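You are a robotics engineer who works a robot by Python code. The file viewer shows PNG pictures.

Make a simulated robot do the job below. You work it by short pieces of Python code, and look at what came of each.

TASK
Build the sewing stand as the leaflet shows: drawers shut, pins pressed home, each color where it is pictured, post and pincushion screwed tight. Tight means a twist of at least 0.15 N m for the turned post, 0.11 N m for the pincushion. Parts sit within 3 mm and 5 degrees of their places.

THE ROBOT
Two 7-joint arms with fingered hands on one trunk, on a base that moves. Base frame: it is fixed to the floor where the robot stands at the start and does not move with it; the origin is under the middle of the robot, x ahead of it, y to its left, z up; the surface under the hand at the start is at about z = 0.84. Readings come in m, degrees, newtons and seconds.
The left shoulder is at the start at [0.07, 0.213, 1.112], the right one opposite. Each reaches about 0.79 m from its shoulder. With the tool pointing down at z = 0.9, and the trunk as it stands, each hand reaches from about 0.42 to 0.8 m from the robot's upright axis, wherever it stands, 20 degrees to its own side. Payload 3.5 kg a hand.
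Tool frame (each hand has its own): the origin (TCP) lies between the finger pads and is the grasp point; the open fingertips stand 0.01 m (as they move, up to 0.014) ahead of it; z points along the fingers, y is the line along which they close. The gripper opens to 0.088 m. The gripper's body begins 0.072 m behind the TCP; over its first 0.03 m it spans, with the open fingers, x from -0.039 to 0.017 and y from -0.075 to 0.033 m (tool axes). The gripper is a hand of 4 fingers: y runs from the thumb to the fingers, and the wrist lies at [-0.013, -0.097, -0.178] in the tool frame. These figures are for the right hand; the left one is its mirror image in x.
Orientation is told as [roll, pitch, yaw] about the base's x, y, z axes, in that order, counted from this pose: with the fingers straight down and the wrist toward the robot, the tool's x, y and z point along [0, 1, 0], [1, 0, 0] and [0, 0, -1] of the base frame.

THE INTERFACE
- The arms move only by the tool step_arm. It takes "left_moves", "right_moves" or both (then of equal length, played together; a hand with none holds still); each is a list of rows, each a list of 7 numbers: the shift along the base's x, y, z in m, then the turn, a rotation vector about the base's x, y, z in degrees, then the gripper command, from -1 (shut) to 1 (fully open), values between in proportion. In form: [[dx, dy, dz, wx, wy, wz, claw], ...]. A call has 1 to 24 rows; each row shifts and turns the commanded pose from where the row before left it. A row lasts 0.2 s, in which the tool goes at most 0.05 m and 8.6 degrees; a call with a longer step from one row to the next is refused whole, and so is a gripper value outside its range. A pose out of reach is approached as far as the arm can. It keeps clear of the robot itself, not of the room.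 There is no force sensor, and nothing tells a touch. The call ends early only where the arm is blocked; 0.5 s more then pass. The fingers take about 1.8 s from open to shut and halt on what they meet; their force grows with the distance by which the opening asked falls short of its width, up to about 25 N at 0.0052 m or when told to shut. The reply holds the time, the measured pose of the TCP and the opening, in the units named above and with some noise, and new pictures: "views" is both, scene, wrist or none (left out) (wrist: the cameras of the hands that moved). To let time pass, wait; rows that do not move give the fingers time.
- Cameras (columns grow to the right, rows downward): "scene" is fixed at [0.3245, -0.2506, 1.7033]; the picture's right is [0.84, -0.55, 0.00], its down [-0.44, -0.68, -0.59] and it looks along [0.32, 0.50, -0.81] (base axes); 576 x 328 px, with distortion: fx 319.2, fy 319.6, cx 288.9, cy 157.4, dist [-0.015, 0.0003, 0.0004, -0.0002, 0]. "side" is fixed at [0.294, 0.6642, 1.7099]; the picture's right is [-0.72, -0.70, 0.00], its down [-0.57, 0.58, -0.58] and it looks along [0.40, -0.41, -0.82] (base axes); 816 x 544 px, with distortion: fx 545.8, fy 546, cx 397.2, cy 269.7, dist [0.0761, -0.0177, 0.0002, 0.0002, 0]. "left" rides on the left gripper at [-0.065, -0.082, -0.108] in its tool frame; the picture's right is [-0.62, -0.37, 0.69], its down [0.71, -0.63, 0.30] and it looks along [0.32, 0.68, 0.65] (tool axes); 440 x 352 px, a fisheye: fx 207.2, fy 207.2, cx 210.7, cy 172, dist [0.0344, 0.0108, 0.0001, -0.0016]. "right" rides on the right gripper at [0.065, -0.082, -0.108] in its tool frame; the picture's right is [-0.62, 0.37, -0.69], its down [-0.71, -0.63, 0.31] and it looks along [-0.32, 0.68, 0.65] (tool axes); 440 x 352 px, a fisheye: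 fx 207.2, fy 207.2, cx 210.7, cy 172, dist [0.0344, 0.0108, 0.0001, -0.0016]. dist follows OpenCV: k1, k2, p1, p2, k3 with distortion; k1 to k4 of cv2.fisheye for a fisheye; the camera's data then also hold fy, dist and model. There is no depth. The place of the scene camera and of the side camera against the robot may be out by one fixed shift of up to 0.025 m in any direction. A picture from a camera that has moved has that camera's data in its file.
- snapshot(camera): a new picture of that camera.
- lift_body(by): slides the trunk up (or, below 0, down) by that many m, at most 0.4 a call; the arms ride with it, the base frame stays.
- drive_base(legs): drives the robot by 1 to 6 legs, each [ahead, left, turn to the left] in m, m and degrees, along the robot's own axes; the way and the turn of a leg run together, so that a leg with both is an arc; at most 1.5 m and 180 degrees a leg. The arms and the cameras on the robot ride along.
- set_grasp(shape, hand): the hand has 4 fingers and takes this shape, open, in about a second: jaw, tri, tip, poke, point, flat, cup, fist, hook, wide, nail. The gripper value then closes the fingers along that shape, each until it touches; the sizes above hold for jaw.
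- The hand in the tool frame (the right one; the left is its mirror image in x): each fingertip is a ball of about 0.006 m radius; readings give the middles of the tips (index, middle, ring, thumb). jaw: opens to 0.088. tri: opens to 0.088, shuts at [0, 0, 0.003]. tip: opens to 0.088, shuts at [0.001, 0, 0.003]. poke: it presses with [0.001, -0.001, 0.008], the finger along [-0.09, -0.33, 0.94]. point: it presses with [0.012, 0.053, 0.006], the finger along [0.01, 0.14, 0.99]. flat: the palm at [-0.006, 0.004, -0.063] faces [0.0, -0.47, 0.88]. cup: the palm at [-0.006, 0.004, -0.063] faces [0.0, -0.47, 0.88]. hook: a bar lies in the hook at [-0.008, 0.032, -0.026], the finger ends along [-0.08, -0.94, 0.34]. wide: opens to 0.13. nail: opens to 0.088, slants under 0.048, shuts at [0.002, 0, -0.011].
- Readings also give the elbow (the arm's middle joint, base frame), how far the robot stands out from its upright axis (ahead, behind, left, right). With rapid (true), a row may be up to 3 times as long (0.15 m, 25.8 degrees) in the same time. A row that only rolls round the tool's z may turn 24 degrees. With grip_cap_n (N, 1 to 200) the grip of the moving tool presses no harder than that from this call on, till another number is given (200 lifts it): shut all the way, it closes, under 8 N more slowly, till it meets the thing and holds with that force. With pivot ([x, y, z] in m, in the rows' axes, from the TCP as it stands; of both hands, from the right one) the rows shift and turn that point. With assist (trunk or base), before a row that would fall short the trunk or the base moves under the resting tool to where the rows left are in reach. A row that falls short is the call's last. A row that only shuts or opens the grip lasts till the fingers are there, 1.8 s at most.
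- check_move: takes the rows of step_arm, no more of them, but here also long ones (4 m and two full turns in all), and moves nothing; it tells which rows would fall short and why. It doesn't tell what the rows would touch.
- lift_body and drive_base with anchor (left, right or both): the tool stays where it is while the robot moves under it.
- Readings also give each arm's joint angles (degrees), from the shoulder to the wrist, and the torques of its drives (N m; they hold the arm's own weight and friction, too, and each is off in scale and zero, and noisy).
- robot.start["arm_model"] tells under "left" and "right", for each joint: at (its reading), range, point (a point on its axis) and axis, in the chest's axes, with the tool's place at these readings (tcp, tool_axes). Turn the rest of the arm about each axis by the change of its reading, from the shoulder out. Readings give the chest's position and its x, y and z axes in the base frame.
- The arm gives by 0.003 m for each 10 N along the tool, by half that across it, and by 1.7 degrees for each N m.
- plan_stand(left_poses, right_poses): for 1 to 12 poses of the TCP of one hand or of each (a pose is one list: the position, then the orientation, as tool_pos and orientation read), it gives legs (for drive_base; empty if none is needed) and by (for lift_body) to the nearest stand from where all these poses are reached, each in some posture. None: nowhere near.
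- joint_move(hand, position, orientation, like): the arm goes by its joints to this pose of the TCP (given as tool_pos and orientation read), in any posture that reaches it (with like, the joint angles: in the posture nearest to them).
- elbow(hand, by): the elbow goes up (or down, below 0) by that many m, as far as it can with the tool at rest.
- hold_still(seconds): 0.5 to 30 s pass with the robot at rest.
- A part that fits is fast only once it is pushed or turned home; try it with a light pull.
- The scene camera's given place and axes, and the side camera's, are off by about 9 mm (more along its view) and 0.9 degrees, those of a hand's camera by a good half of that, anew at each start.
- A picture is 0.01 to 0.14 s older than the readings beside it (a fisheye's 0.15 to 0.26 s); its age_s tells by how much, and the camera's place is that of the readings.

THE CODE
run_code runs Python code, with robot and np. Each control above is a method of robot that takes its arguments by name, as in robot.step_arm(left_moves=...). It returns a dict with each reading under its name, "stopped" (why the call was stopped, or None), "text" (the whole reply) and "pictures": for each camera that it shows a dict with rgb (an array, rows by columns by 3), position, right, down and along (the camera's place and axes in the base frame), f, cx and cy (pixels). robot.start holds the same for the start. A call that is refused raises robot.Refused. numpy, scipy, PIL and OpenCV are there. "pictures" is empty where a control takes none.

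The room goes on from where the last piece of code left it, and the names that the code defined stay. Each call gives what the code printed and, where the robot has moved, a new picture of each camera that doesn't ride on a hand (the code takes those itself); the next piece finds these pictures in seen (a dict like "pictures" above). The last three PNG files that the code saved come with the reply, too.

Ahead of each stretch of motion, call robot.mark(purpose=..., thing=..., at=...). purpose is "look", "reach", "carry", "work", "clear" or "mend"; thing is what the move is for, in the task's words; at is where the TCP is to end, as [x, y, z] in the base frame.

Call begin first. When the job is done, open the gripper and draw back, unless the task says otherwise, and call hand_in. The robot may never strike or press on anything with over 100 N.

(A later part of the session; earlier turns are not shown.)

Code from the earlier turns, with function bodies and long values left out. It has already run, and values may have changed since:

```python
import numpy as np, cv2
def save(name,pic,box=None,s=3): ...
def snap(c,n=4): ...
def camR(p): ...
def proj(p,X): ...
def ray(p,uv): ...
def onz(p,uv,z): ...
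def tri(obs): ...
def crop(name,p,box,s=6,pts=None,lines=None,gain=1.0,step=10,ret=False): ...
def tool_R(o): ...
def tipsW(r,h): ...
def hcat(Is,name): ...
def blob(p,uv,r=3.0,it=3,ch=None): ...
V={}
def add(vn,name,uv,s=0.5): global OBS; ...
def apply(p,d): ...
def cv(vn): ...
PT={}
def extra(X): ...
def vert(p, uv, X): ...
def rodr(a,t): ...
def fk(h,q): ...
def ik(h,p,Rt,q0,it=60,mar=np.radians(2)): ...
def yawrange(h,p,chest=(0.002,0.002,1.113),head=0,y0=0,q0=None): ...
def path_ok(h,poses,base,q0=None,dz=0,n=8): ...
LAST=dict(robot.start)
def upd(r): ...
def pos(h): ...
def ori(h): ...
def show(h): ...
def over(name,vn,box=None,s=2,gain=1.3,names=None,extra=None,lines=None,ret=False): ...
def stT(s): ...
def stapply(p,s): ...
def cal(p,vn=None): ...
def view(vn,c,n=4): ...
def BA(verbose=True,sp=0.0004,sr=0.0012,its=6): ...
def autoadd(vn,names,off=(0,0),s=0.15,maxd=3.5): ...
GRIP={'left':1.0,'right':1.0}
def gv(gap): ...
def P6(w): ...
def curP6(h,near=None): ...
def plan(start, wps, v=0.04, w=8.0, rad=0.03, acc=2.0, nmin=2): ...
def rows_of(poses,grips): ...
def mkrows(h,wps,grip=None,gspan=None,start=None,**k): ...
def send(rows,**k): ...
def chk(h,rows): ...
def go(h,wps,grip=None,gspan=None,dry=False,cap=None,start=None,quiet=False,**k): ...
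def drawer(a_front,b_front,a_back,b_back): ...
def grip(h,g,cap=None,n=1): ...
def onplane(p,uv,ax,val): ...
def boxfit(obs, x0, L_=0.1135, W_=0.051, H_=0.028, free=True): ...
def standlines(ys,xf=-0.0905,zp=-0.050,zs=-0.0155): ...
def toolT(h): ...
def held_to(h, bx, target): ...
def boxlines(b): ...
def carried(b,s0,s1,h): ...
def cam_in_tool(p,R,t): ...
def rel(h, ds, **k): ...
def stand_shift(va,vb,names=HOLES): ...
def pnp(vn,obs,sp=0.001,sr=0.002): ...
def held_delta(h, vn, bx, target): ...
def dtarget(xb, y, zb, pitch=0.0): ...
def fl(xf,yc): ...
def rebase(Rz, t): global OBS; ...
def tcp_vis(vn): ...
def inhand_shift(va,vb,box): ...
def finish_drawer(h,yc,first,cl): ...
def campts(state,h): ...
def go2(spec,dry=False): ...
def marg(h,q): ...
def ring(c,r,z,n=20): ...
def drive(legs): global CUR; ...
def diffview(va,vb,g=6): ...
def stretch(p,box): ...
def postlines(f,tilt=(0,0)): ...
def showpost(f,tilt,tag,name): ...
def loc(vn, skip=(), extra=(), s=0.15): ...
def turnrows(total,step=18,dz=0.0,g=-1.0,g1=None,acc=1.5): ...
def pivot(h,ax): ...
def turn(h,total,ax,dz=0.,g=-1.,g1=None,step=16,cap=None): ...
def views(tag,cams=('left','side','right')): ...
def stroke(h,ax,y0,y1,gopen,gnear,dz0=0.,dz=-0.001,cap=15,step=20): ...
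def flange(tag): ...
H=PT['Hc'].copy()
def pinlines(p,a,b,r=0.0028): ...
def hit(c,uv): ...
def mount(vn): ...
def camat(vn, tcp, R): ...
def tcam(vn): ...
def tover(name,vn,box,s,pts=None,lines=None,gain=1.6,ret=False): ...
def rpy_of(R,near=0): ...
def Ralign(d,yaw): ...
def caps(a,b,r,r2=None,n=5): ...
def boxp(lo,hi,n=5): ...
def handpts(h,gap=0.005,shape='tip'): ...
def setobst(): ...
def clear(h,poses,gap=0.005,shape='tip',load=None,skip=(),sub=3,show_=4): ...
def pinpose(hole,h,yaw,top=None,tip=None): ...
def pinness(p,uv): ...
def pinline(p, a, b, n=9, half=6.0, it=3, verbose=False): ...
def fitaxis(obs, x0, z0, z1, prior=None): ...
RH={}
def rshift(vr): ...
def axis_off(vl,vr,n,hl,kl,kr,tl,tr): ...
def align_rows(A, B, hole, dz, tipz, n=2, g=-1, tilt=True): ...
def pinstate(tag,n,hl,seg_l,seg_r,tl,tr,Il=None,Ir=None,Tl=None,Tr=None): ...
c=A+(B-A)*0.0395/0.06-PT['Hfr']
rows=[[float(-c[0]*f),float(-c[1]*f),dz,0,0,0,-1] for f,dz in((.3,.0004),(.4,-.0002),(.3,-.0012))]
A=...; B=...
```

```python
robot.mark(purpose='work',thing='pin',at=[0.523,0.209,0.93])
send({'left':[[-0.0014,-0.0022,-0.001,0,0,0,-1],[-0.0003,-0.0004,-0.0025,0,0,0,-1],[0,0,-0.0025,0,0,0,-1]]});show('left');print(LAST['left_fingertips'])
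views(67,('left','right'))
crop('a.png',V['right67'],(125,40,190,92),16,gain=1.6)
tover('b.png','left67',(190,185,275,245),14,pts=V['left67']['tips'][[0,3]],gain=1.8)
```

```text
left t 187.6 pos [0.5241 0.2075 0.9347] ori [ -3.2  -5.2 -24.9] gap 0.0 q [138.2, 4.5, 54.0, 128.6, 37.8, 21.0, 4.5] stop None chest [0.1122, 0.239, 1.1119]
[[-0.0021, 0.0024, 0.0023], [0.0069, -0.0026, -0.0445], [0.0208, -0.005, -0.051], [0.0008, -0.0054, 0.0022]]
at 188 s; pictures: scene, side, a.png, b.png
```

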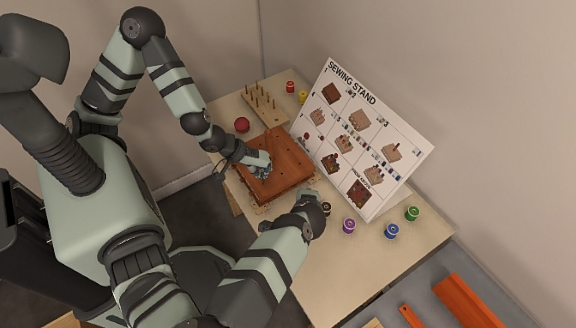

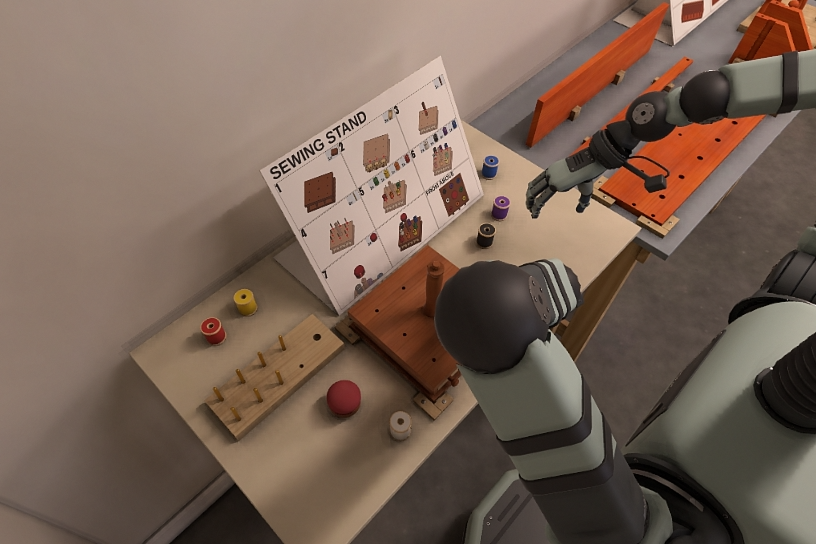

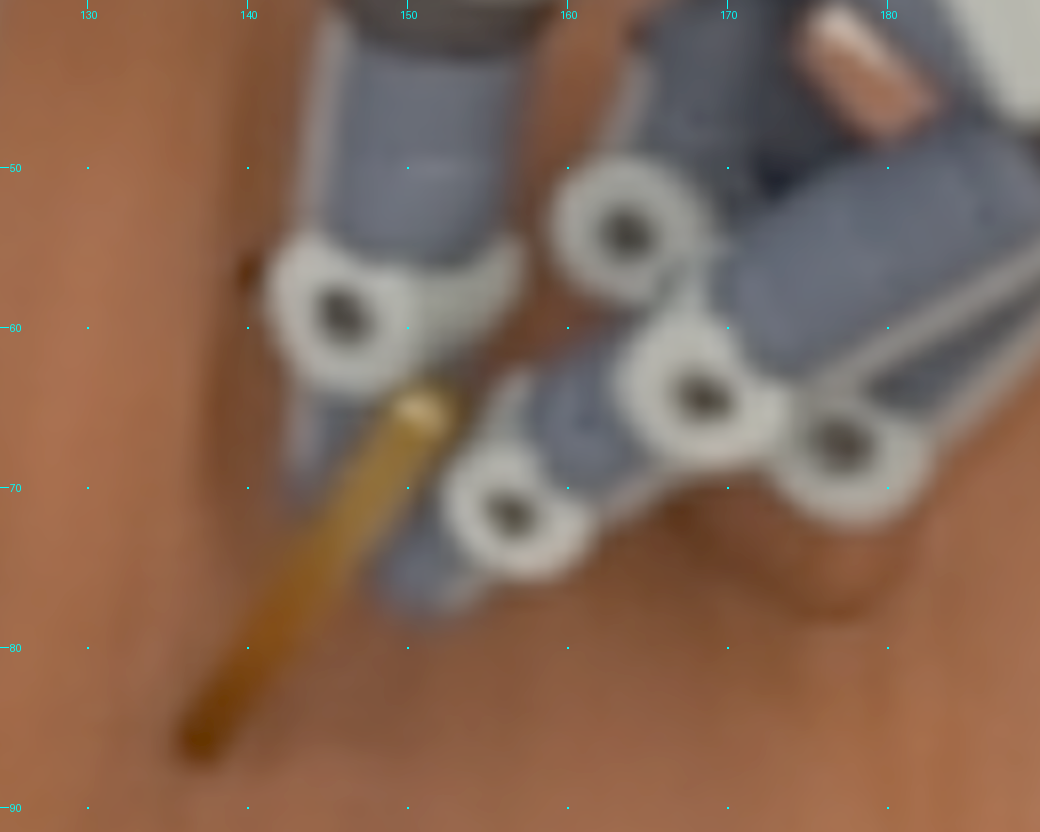

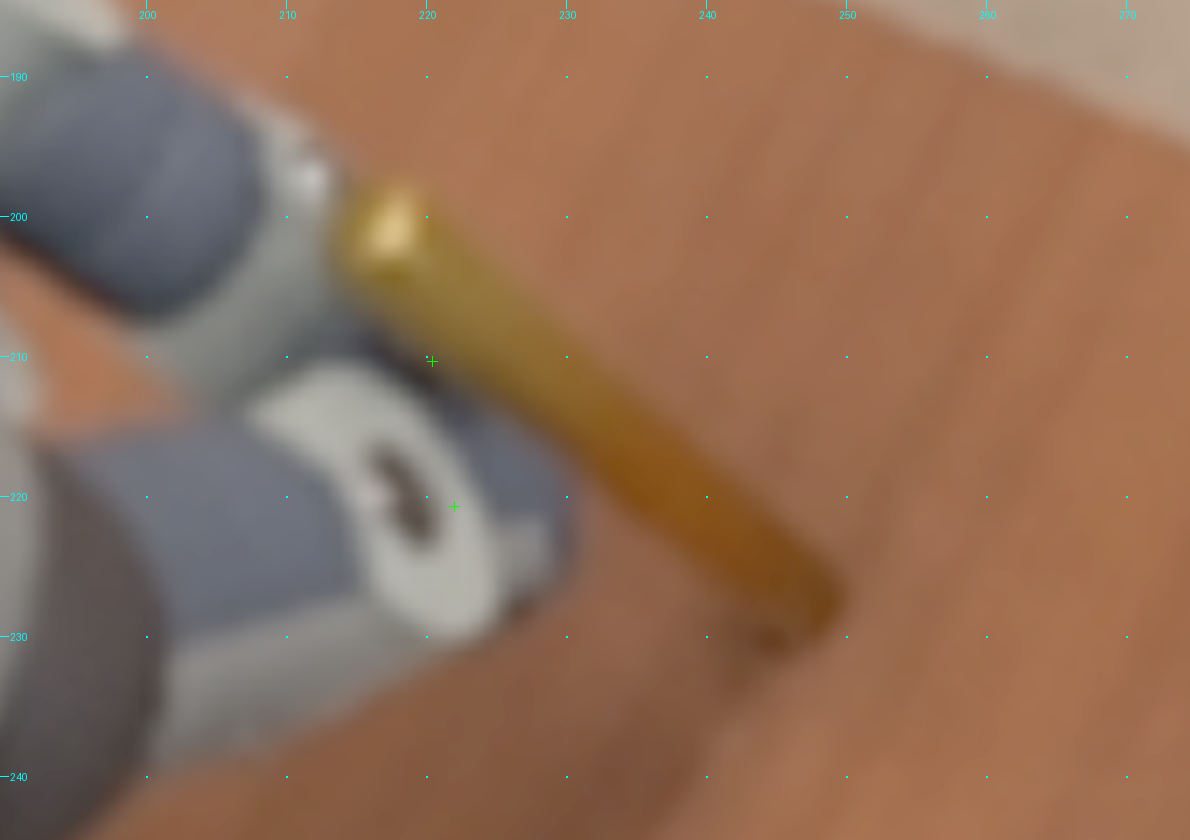

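```python
A,B=pinstate(67,'Hfr',(246.3,228.2),((233,215.5),(242.5,223.8)),((149,68.5),(139.5,82)),(217.4,201.6),(150.9,65.3))
for t in (62,63,64,65,66,67): print(t,V['left%d'%t]['state']['left_joint torques'])
crop('a.png',V['left67'],(232,214,258,240),36,gain=2.2,pts=proj(cv('left67'),PT['Hfr']))
# a clean close look at an empty hole
p=cv('left67');uv=proj(p,PT['Hfm'])[0];crop('b.png',p,(uv[0]-8,uv[1]-8,uv[0]+8,uv[1]+8),50,gain=2.2,lines=[proj(p,ring(PT['Hfm'],0.003,H[2]))])
```

```text
loc left67 5 holes [-0.  -2.6 -4.7] [-0.02 -0.06  0.05] max res px 0.28
line [232.87 215.65] [242.7  223.57] res [-0.03  0.03  0.07  0.01 -0.04 -0.1   0.01  0.05  0.01] width [6.8 6.9 6.9 6.8 6.6 6.5 6.5 6.3 6.3]
line [149.09  68.57] [139.48  81.98] res [-0.23  0.18  0.04 -0.04  0.08  0.13  0.01 -0.07 -0.08] width [5.5 4.6 4.4 4.4 4.1 4.  4.2 4.  3.7]
axis at surface [-0.15 -0.19  0.  ] at +60 [ -7.75 -11.84  60.  ] sd [0.31 0.14 0.3  0.22] res 1.3
top ball [ -7.3 -10.4  52.1]
tcp [0.521  0.2064 0.938 ] pin at z=3mm (tool) [-7.1 -3.4  3. ] tilt 13.1
62 [9.18, 2.67, 3.92, -2.4, 0.05, 0.48, 0.04]
63 [8.75, 2.19, 3.88, -2.23, -0.09, 0.47, 0.0]
64 [9.17, 1.79, 4.04, -2.47, -0.05, 0.5, 0.06]
65 [9.15, 2.0, 3.98, -2.6, -0.06, 0.46, 0.05]
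66 [8.25, 1.89, 3.75, -2.23, 0.01, 0.41, 0.09]
67 [8.89, 2.23, 3.91, -2.23, -0.23, 0.5, 0.04]
at 188 s; pictures: a.png, b.png
```

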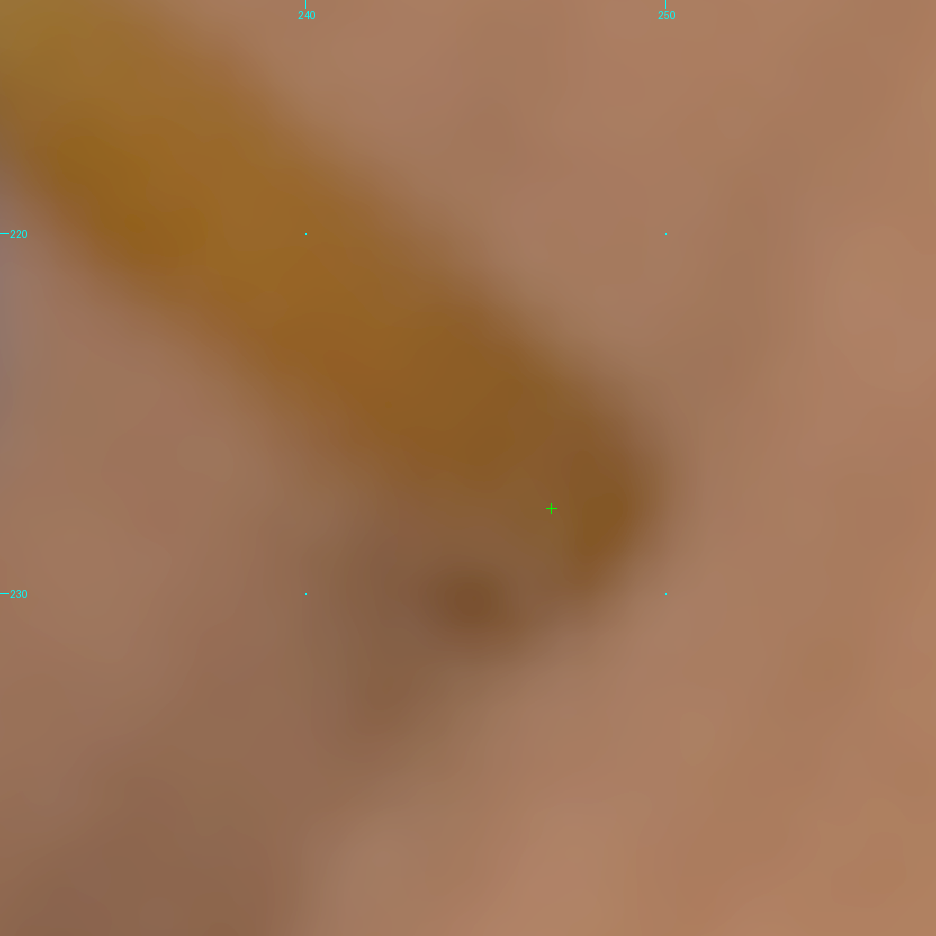

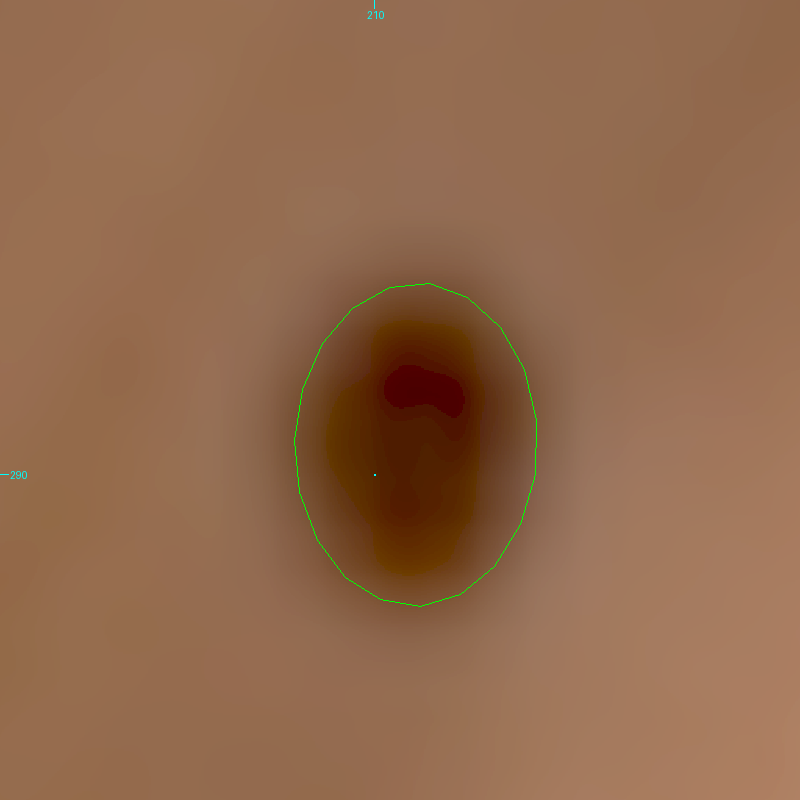

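```python
robot.mark(purpose='mend',thing='pin',at=[0.512,0.198,0.965])
R=tool_R(ori('left'));sx=R[:,0]*[1,1,0]
topW=PT['Hfr']+np.array([-0.0073,-0.0104,0.0521])
dirp=np.array([0.06,-0.24,0.97]);Rp=Ralign(dirp,-25);op=rpy_of(Rp,-25);print(op)
bias=pos('left')-tcp_vis('left67');print('reading minus vision',bias)
s=curP6('left')
W=[s+np.r_[sx*0.004,0,0,0],s+np.r_[sx*0.005+[0,0,0.02],0,0,0],np.r_[s[:3]+[-0.001,-0.001,0.043],op]]
go('left',W,v=0.015,rad=0.004)
r=upd(robot.set_grasp(shape='poke',hand='left'));GRIP['left']=1.0;show('left');print(LAST['left_fingertips'])
views(68,('left','right'))
crop('a.png',V['right68'],(120,10,215,95),11,gain=1.6)
tover('b.png','left68',(160,160,290,260),10,pts=V['left68']['tips'][[0,3]],gain=1.8)
```

```text
[ -3.5396 -13.8717 -24.5693]
reading minus vision [ 0.0031  0.0011 -0.0033]
left t 189.2 pos [0.5226 0.2075 0.9777] ori [ -3.4 -14.  -24.5] gap 0.0 q [145.0, 5.8, 56.3, 134.3, 40.2, 26.8, 10.2] stop None chest [0.1118, 0.2387, 1.1119]
   err mm [-0.5  1.   0. ] rows 6
left t 190.8 pos [0.5228 0.2077 0.9776] ori [ -3.4 -13.9 -24.5] gap 0.0 q [145.0, 5.8, 56.3, 134.2, 40.2, 26.8, 10.2] stop None chest [0.112, 0.2389, 1.1119]
[[-0.0015, 0.0061, 0.0038], [0.0069, -0.0024, -0.0372], [0.0209, -0.0062, -0.0414], [-0.0101, 0.0023, -0.0323]]
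at 191 s; pictures: scene, side, a.png, b.png
```

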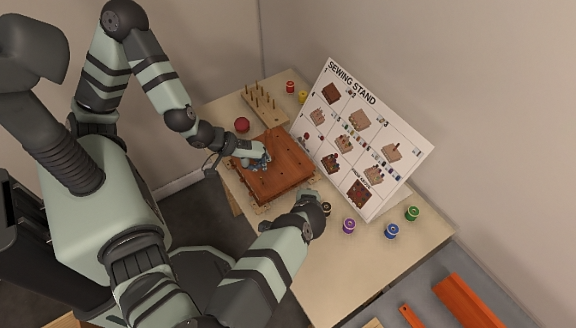

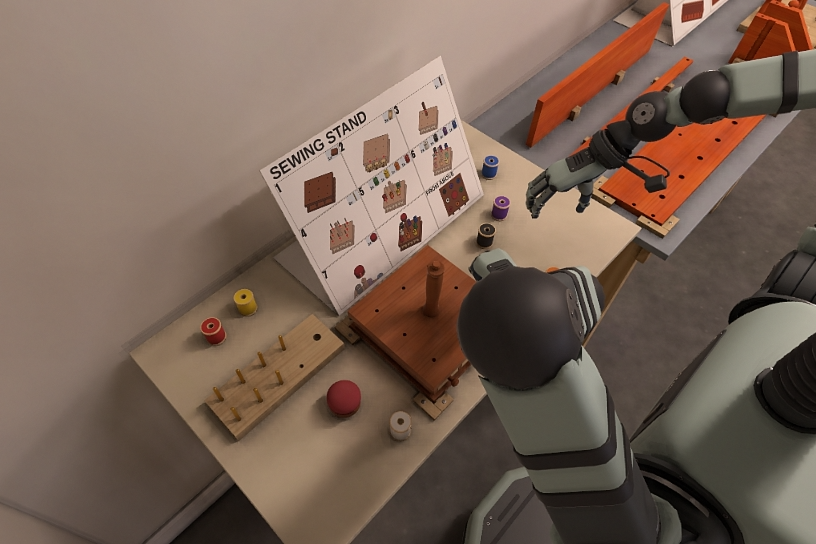

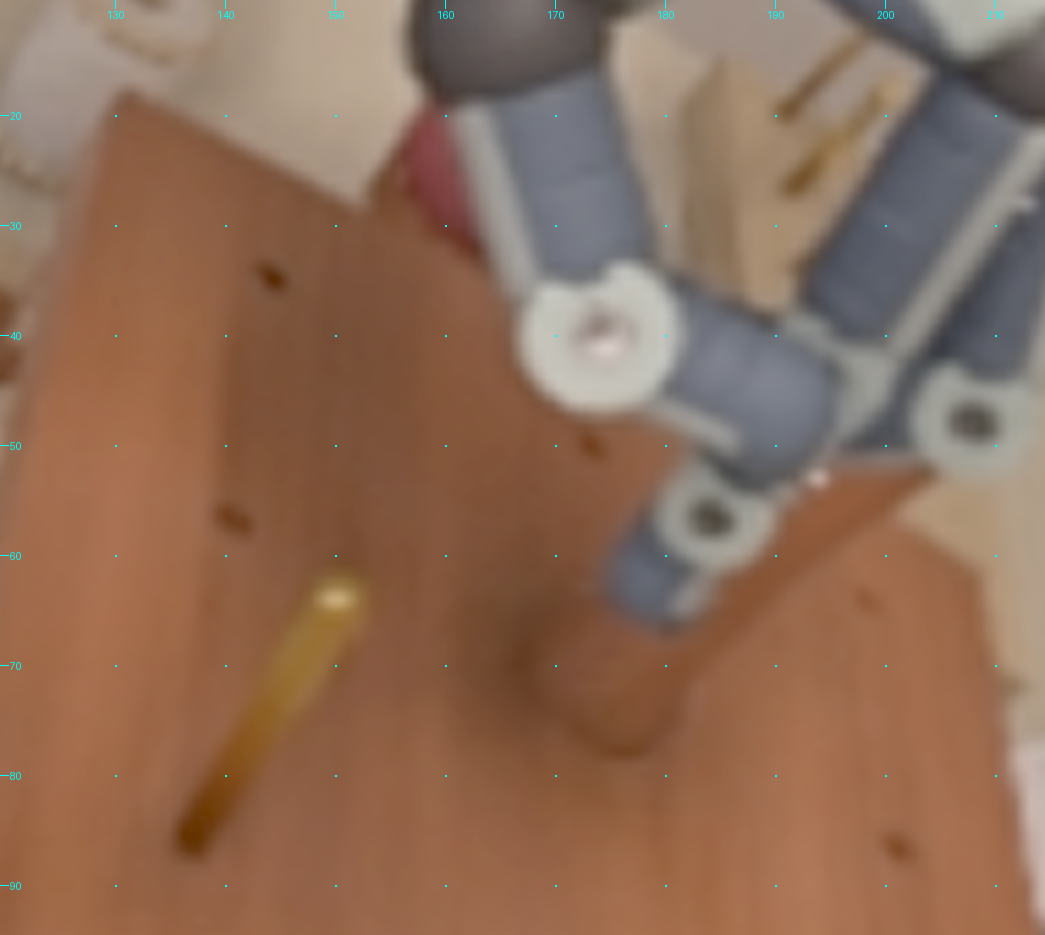

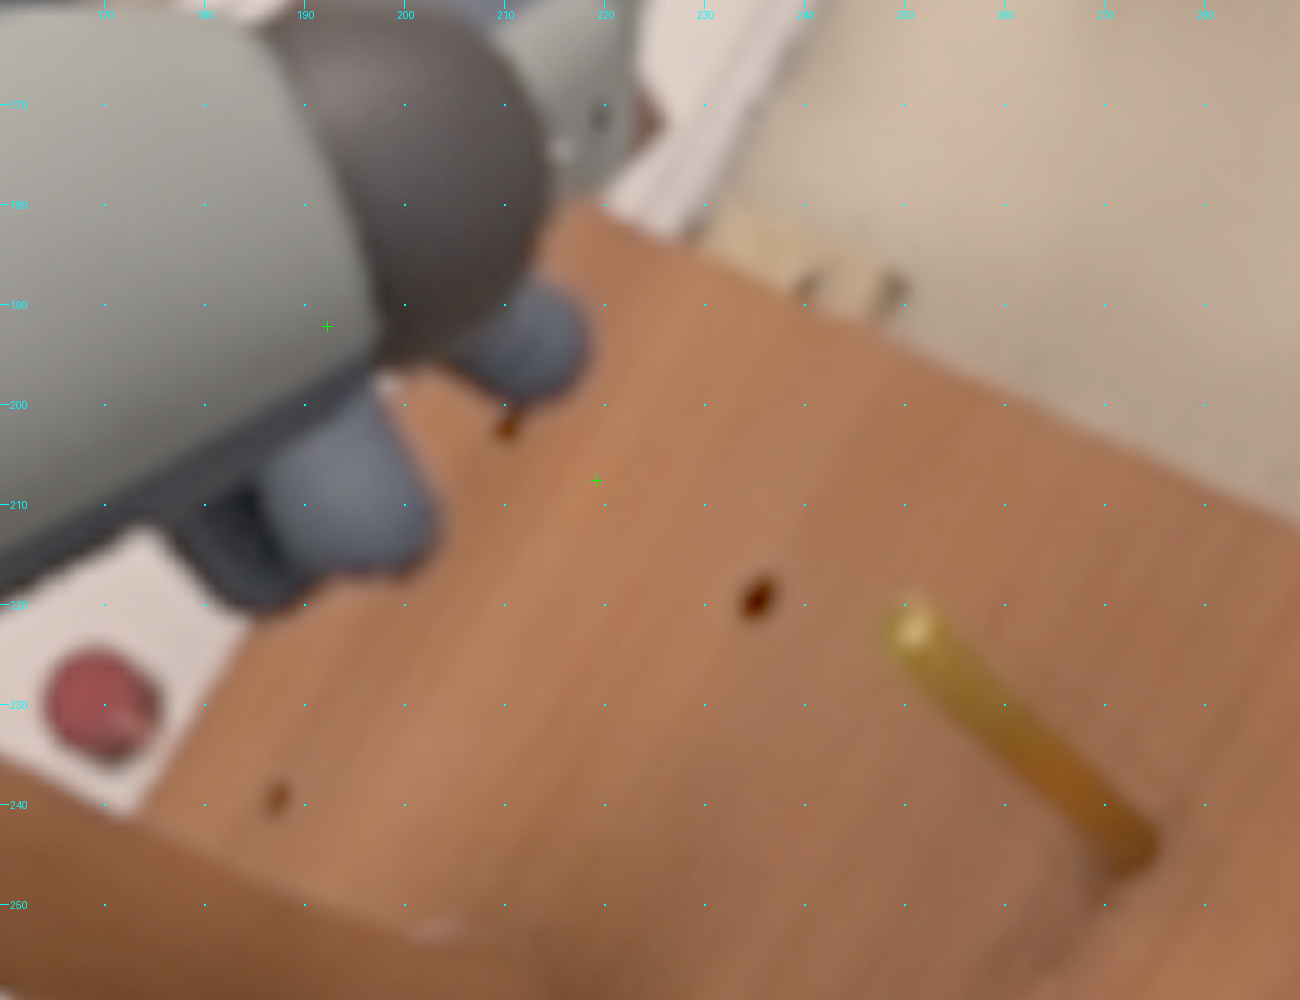

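```python
views(69,('left','right'))
print(inhand_shift('left68','left69',(203,186,222,203)),inhand_shift('right68','right69',(172,52,192,70)))
A,B=pinstate(69,'Hfr',(272.2,244.3),((255,226.5),(268.5,240)),((148,67.5),(139.5,81.5)),(250.6,222.7),(150.3,64.2),(212.3,193.9),(178.7,62.2))
tover('b.png','left69',(160,160,290,260),10,pts=V['left69']['tips'][[0,3]],gain=1.8)
crop('a.png',V['right69'],(120,10,215,95),11,gain=1.6,pts=proj(cv('right69'),tipsW(LAST,'left')))
```

```text
(array([ 0.01, -0.01]), 1.0) (array([-0.01, -0.01]), 0.999)
loc left69 6 holes [ 1.4 -1.4 -2.8] [-0.04 -0.02  0.04] max res px 0.32
line [254.51 226.99] [268.59 239.91] res [-0.06  0.05  0.05  0.   -0.02  0.05 -0.04 -0.05  0.04] width [6.4 6.3 6.  6.  6.  5.7 5.7 5.6 5.7]
line [148.17  67.6 ] [139.5  81.5] res [-0.16 -0.01  0.15  0.07  0.02  0.03 -0.04 -0.02 -0.05] width [4.5 4.  3.8 4.  3.9 3.9 4.  3.9 4. ]
axis at surface [-0.15 -0.15  0.  ] at +60 [-8.98 -9.26 60.  ] sd [0.32 0.21 0.31 0.19] res 1.0
top ball [-7.9 -8.2 51.6]
tcp [0.5201 0.206  0.9778] pin at z=3mm (tool) [-13.   -7.4   3. ] tilt 11.9
I [-2.3 19.5  4.1] [array([1.8, 0.5]), array([ 1.1, -0.5])] dist to axis 0.0289
at 191 s; pictures: b.png, a.png
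```

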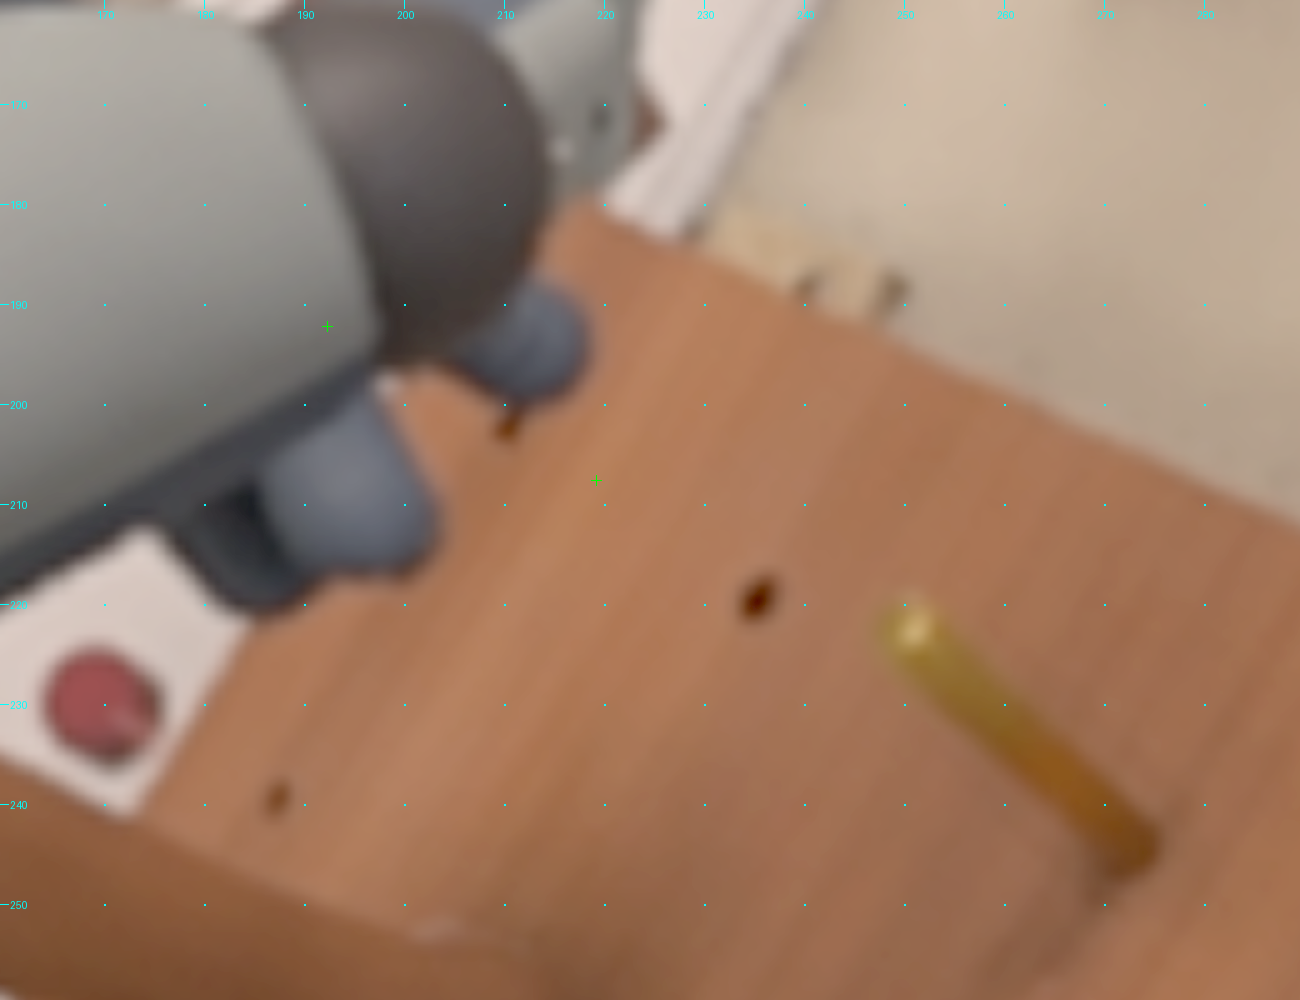

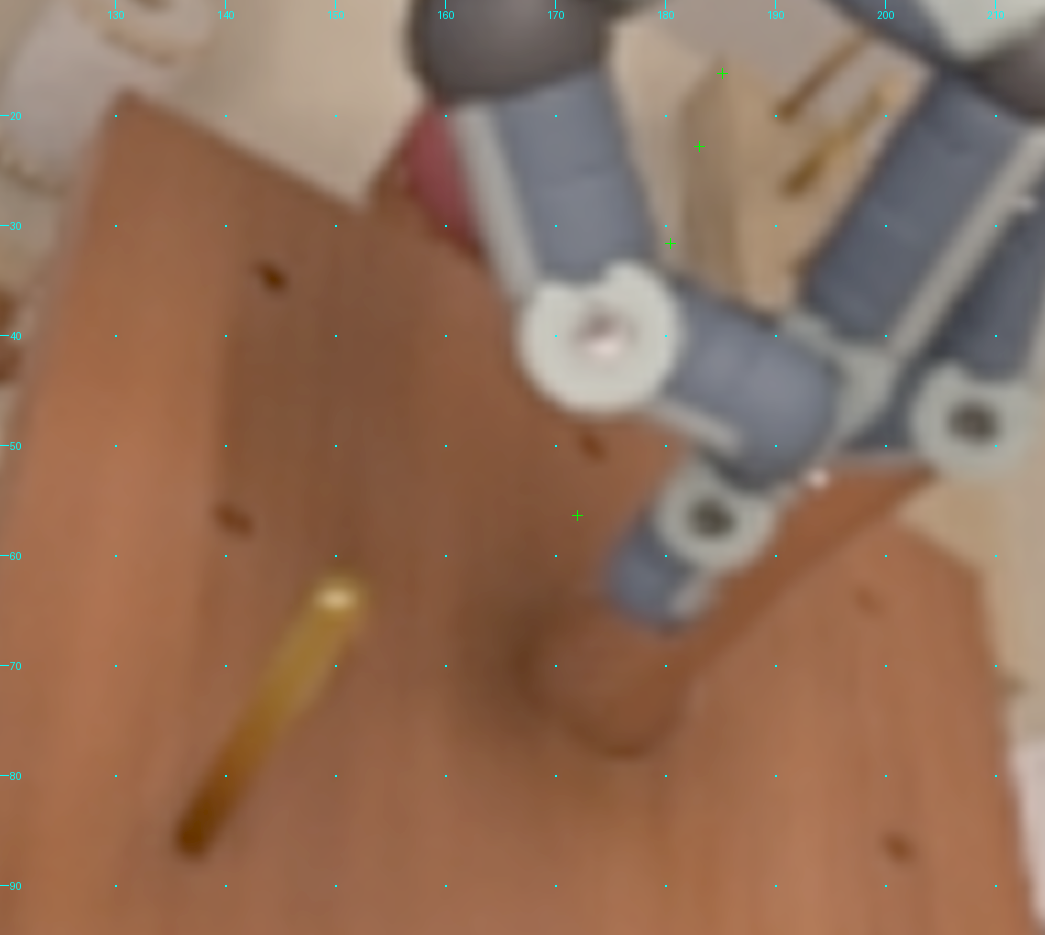

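```python
topW=PT['Hfr']+np.array([-0.0079,-0.0082,0.0516])
u=(topW-PT['Hfr']);u/=np.linalg.norm(u);nrm=u*0.6+np.array([0,0,.4]);nrm/=np.linalg.norm(nrm)
R=tool_R(ori('left'));ball=tcp_vis('left69')+R@np.array([-0.0012,0.004,0.0035])
d=topW+nrm*0.0135-ball;print(d)
rows=[[float(d[0]*a),float(d[1]*a),float(d[2]*b),0,0,0,1] for a,b in((.4,.2),(.45,.45),(.15,.35),(0,0))]
send({'left':rows});show('left');print(LAST['left_fingertips'])
views(70,('left','right'))
tover('b.png','left70',(180,170,280,255),12,pts=V['left70']['tips'][[0,3]],gain=1.8)
crop('a.png',V['right70'],(125,30,190,95),16,gain=1.6)
```

```text
[-0.0134 -0.0042 -0.0097]
left t 191.9 pos [0.5093 0.2046 0.9675] ori [ -3.4 -13.9 -24.5] gap 0.0 q [145.1, 2.6, 57.1, 136.2, 41.7, 29.0, 15.1] stop None chest [0.1121, 0.239, 1.1119]
[[-0.0025, 0.0001, 0.0021], [0.0067, -0.003, -0.0392], [0.0216, -0.0059, -0.047], [-0.0054, -0.0019, -0.0338]]
at 192 s; pictures: scene, side, b.png, a.png
```

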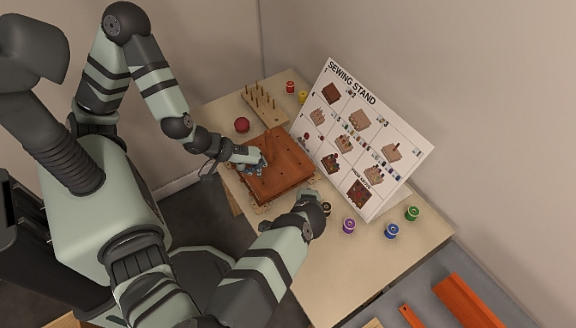

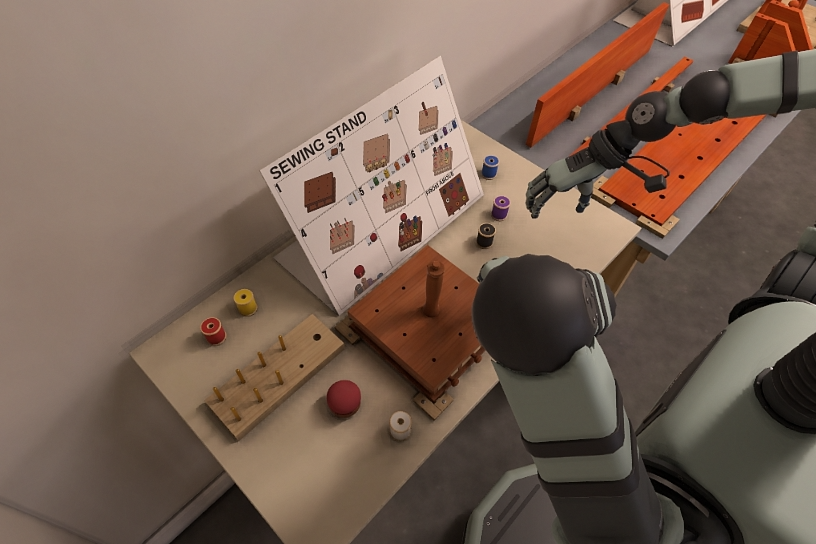

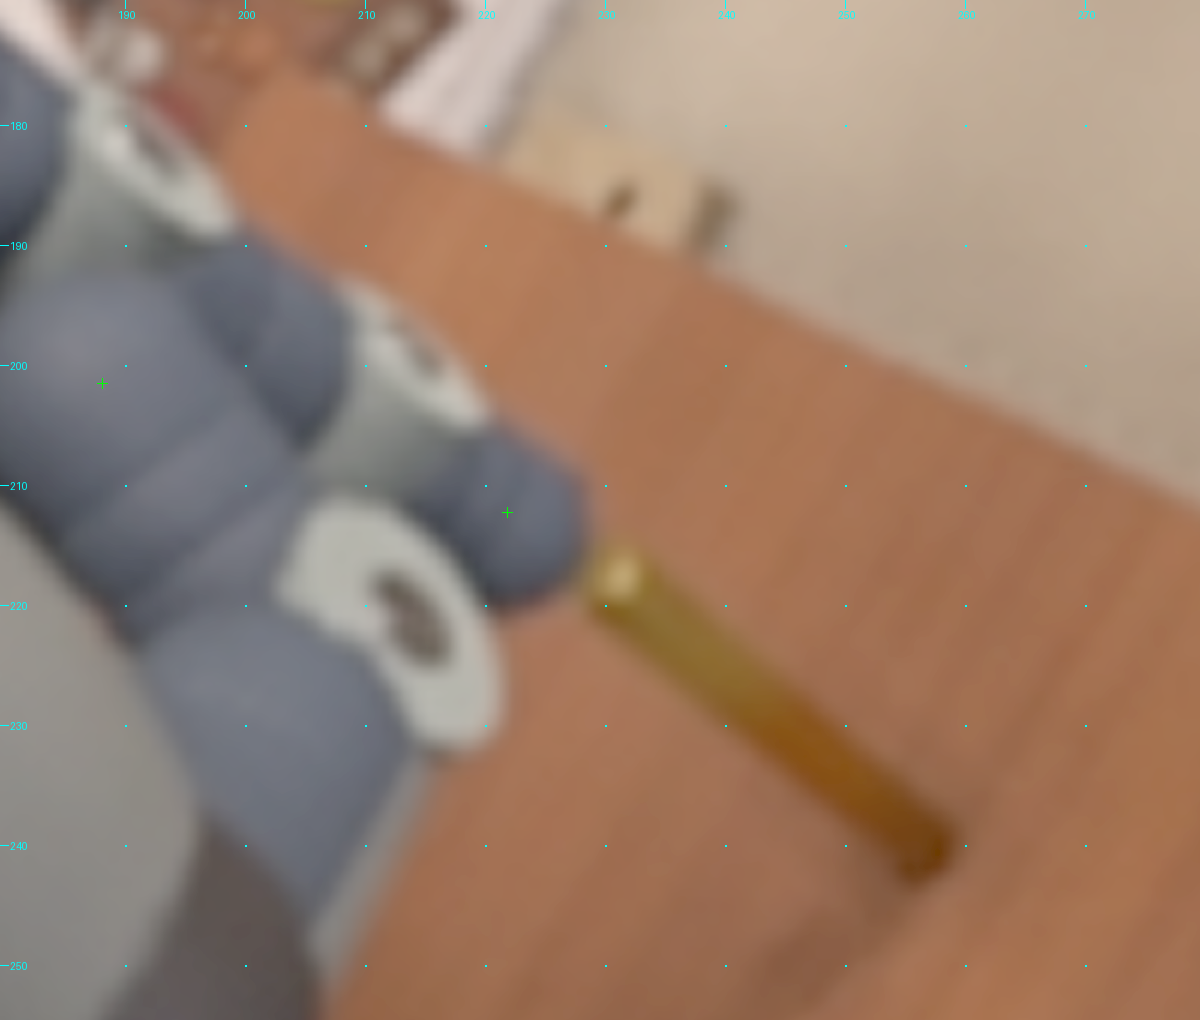

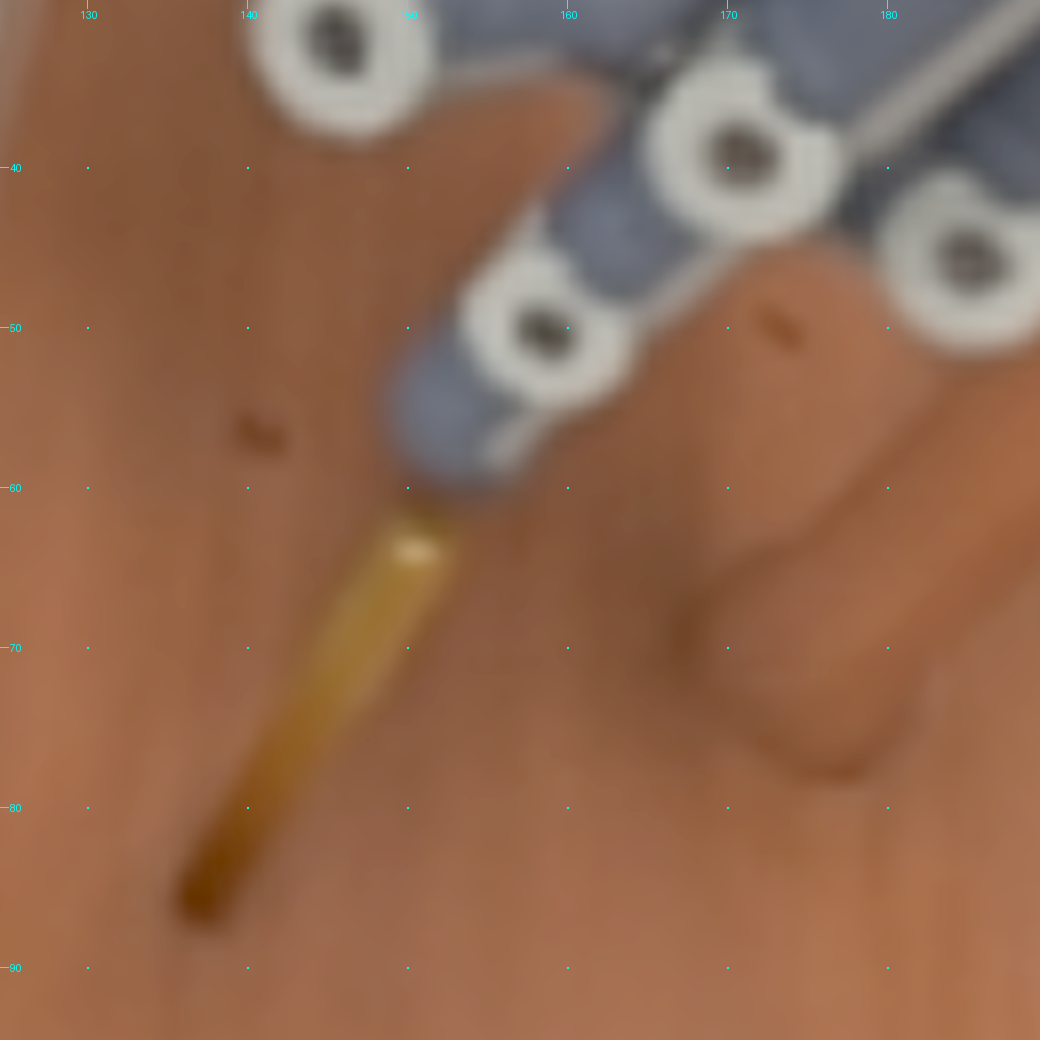

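```python
def tri2(tag,n,ul,ur):
    pl,pr=cv('left%d'%tag),cv('right%d'%tag);dr=proj(pr,PT[n])[0]-RH[n]-rshift('right%d'%tag)
    X,e=tri([(pl,np.array(ul,float)),(pr,np.array(ur,float)+dr)]);print('  rel hole mm',((X-PT[n])*1000).round(1),e);return X
A,B=pinstate(70,'Hfr',(256.1,240.2),((235,221.3),(252,236.5)),((148,67.5),(139.5,81.5)),(231.2,218),(150.3,64.2),(221.2,213.1),(153.5,55.6))
Tp=tri2(70,'Hfr',(231.2,218),(150.3,64.2));Fb=tri2(70,'Hfr',(221.2,213.1),(153.5,55.6));print(Fb-Tp,np.linalg.norm(Fb-Tp))
```

```text
loc left70 5 holes [ 2.1 -3.5 -2.8] [-0.01 -0.03  0.07] max res px 0.47
line [234.71 221.63] [252.23 236.24] res [-0.05  0.03  0.02 -0.03  0.03 -0.01  0.04  0.02 -0.06] width [6.5 6.3 6.2 6.1 6.  5.8 5.7 5.5 5.7]
line [148.09  67.56] [139.52  81.51] res [-0.22  0.02  0.2   0.04  0.01  0.07  0.02 -0.05 -0.09] width [4.3 4.2 4.  4.1 4.  4.  4.  3.9 3.9]
axis at surface [-0.01  0.21  0.  ] at +60 [-9.01 -8.92 60.  ] sd [0.32 0.2  0.32 0.18] res 1.1
top ball [-7.7 -7.9 51.2]
tcp [0.5072 0.2018 0.9685] pin at z=3mm (tool) [-2.   3.1  3. ] tilt 12.1
I [-0.9  0.7  2.9] [array([0.3, 0.1]), array([ 0.2, -0.1])] dist to axis 0.0026
  rel hole mm [-7.7 -7.9 51.2] [array([-0., -0.]), array([-0.,  0.])]
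  rel hole mm [-11.6  -7.8  65.2] [array([0.3, 0.1]), array([ 0.2, -0.1])]
[-0.0038  0.      0.014 ] 0.014527475235203376
at 192 s; pictures: none, as the robot has not moved
```

```python
robot.mark(purpose='work',thing='pin',at=[0.519,0.209,0.95])
rows=[[0.0029,-0.0008,-0.002,0,0,0,1],[0,0,-0.003,0,0,0,1],[0,0,-0.0022,0,0,0,1],[0.0025,0.0026,0.0001,0,0,0,1],[0.003,0.003,-0.0005,0,0,0,1],[0.0025,0.0026,-0.0008,0,0,0,1],[0,0,0,0,0,0,1]]
send({'left':rows});show('left');print(LAST['left_fingertips'],LAST['left_joint torques'])
views(71,('left','right'))
tover('b.png','left71',(180,170,280,255),12,pts=V['left71']['tips'][[0,3]],gain=1.8)
crop('a.png',V['right71'],(125,30,190,95),16,gain=1.6)
```

```text
left t 193.7 pos [0.5198 0.2114 0.959 ] ori [ -3.4 -14.  -24.5] gap 0.0 q [142.8, 4.3, 54.6, 135.1, 39.7, 30.6, 10.8] stop None chest [0.1126, 0.2395, 1.1114]
[[-0.0025, 0.0001, 0.0021], [0.0067, -0.003, -0.0392], [0.0216, -0.0059, -0.047], [-0.0054, -0.0019, -0.0338]] [8.07, 3.09, 1.98, -1.96, 0.78, 0.21, -0.05]
at 194 s; pictures: scene, side, b.png, a.png
```

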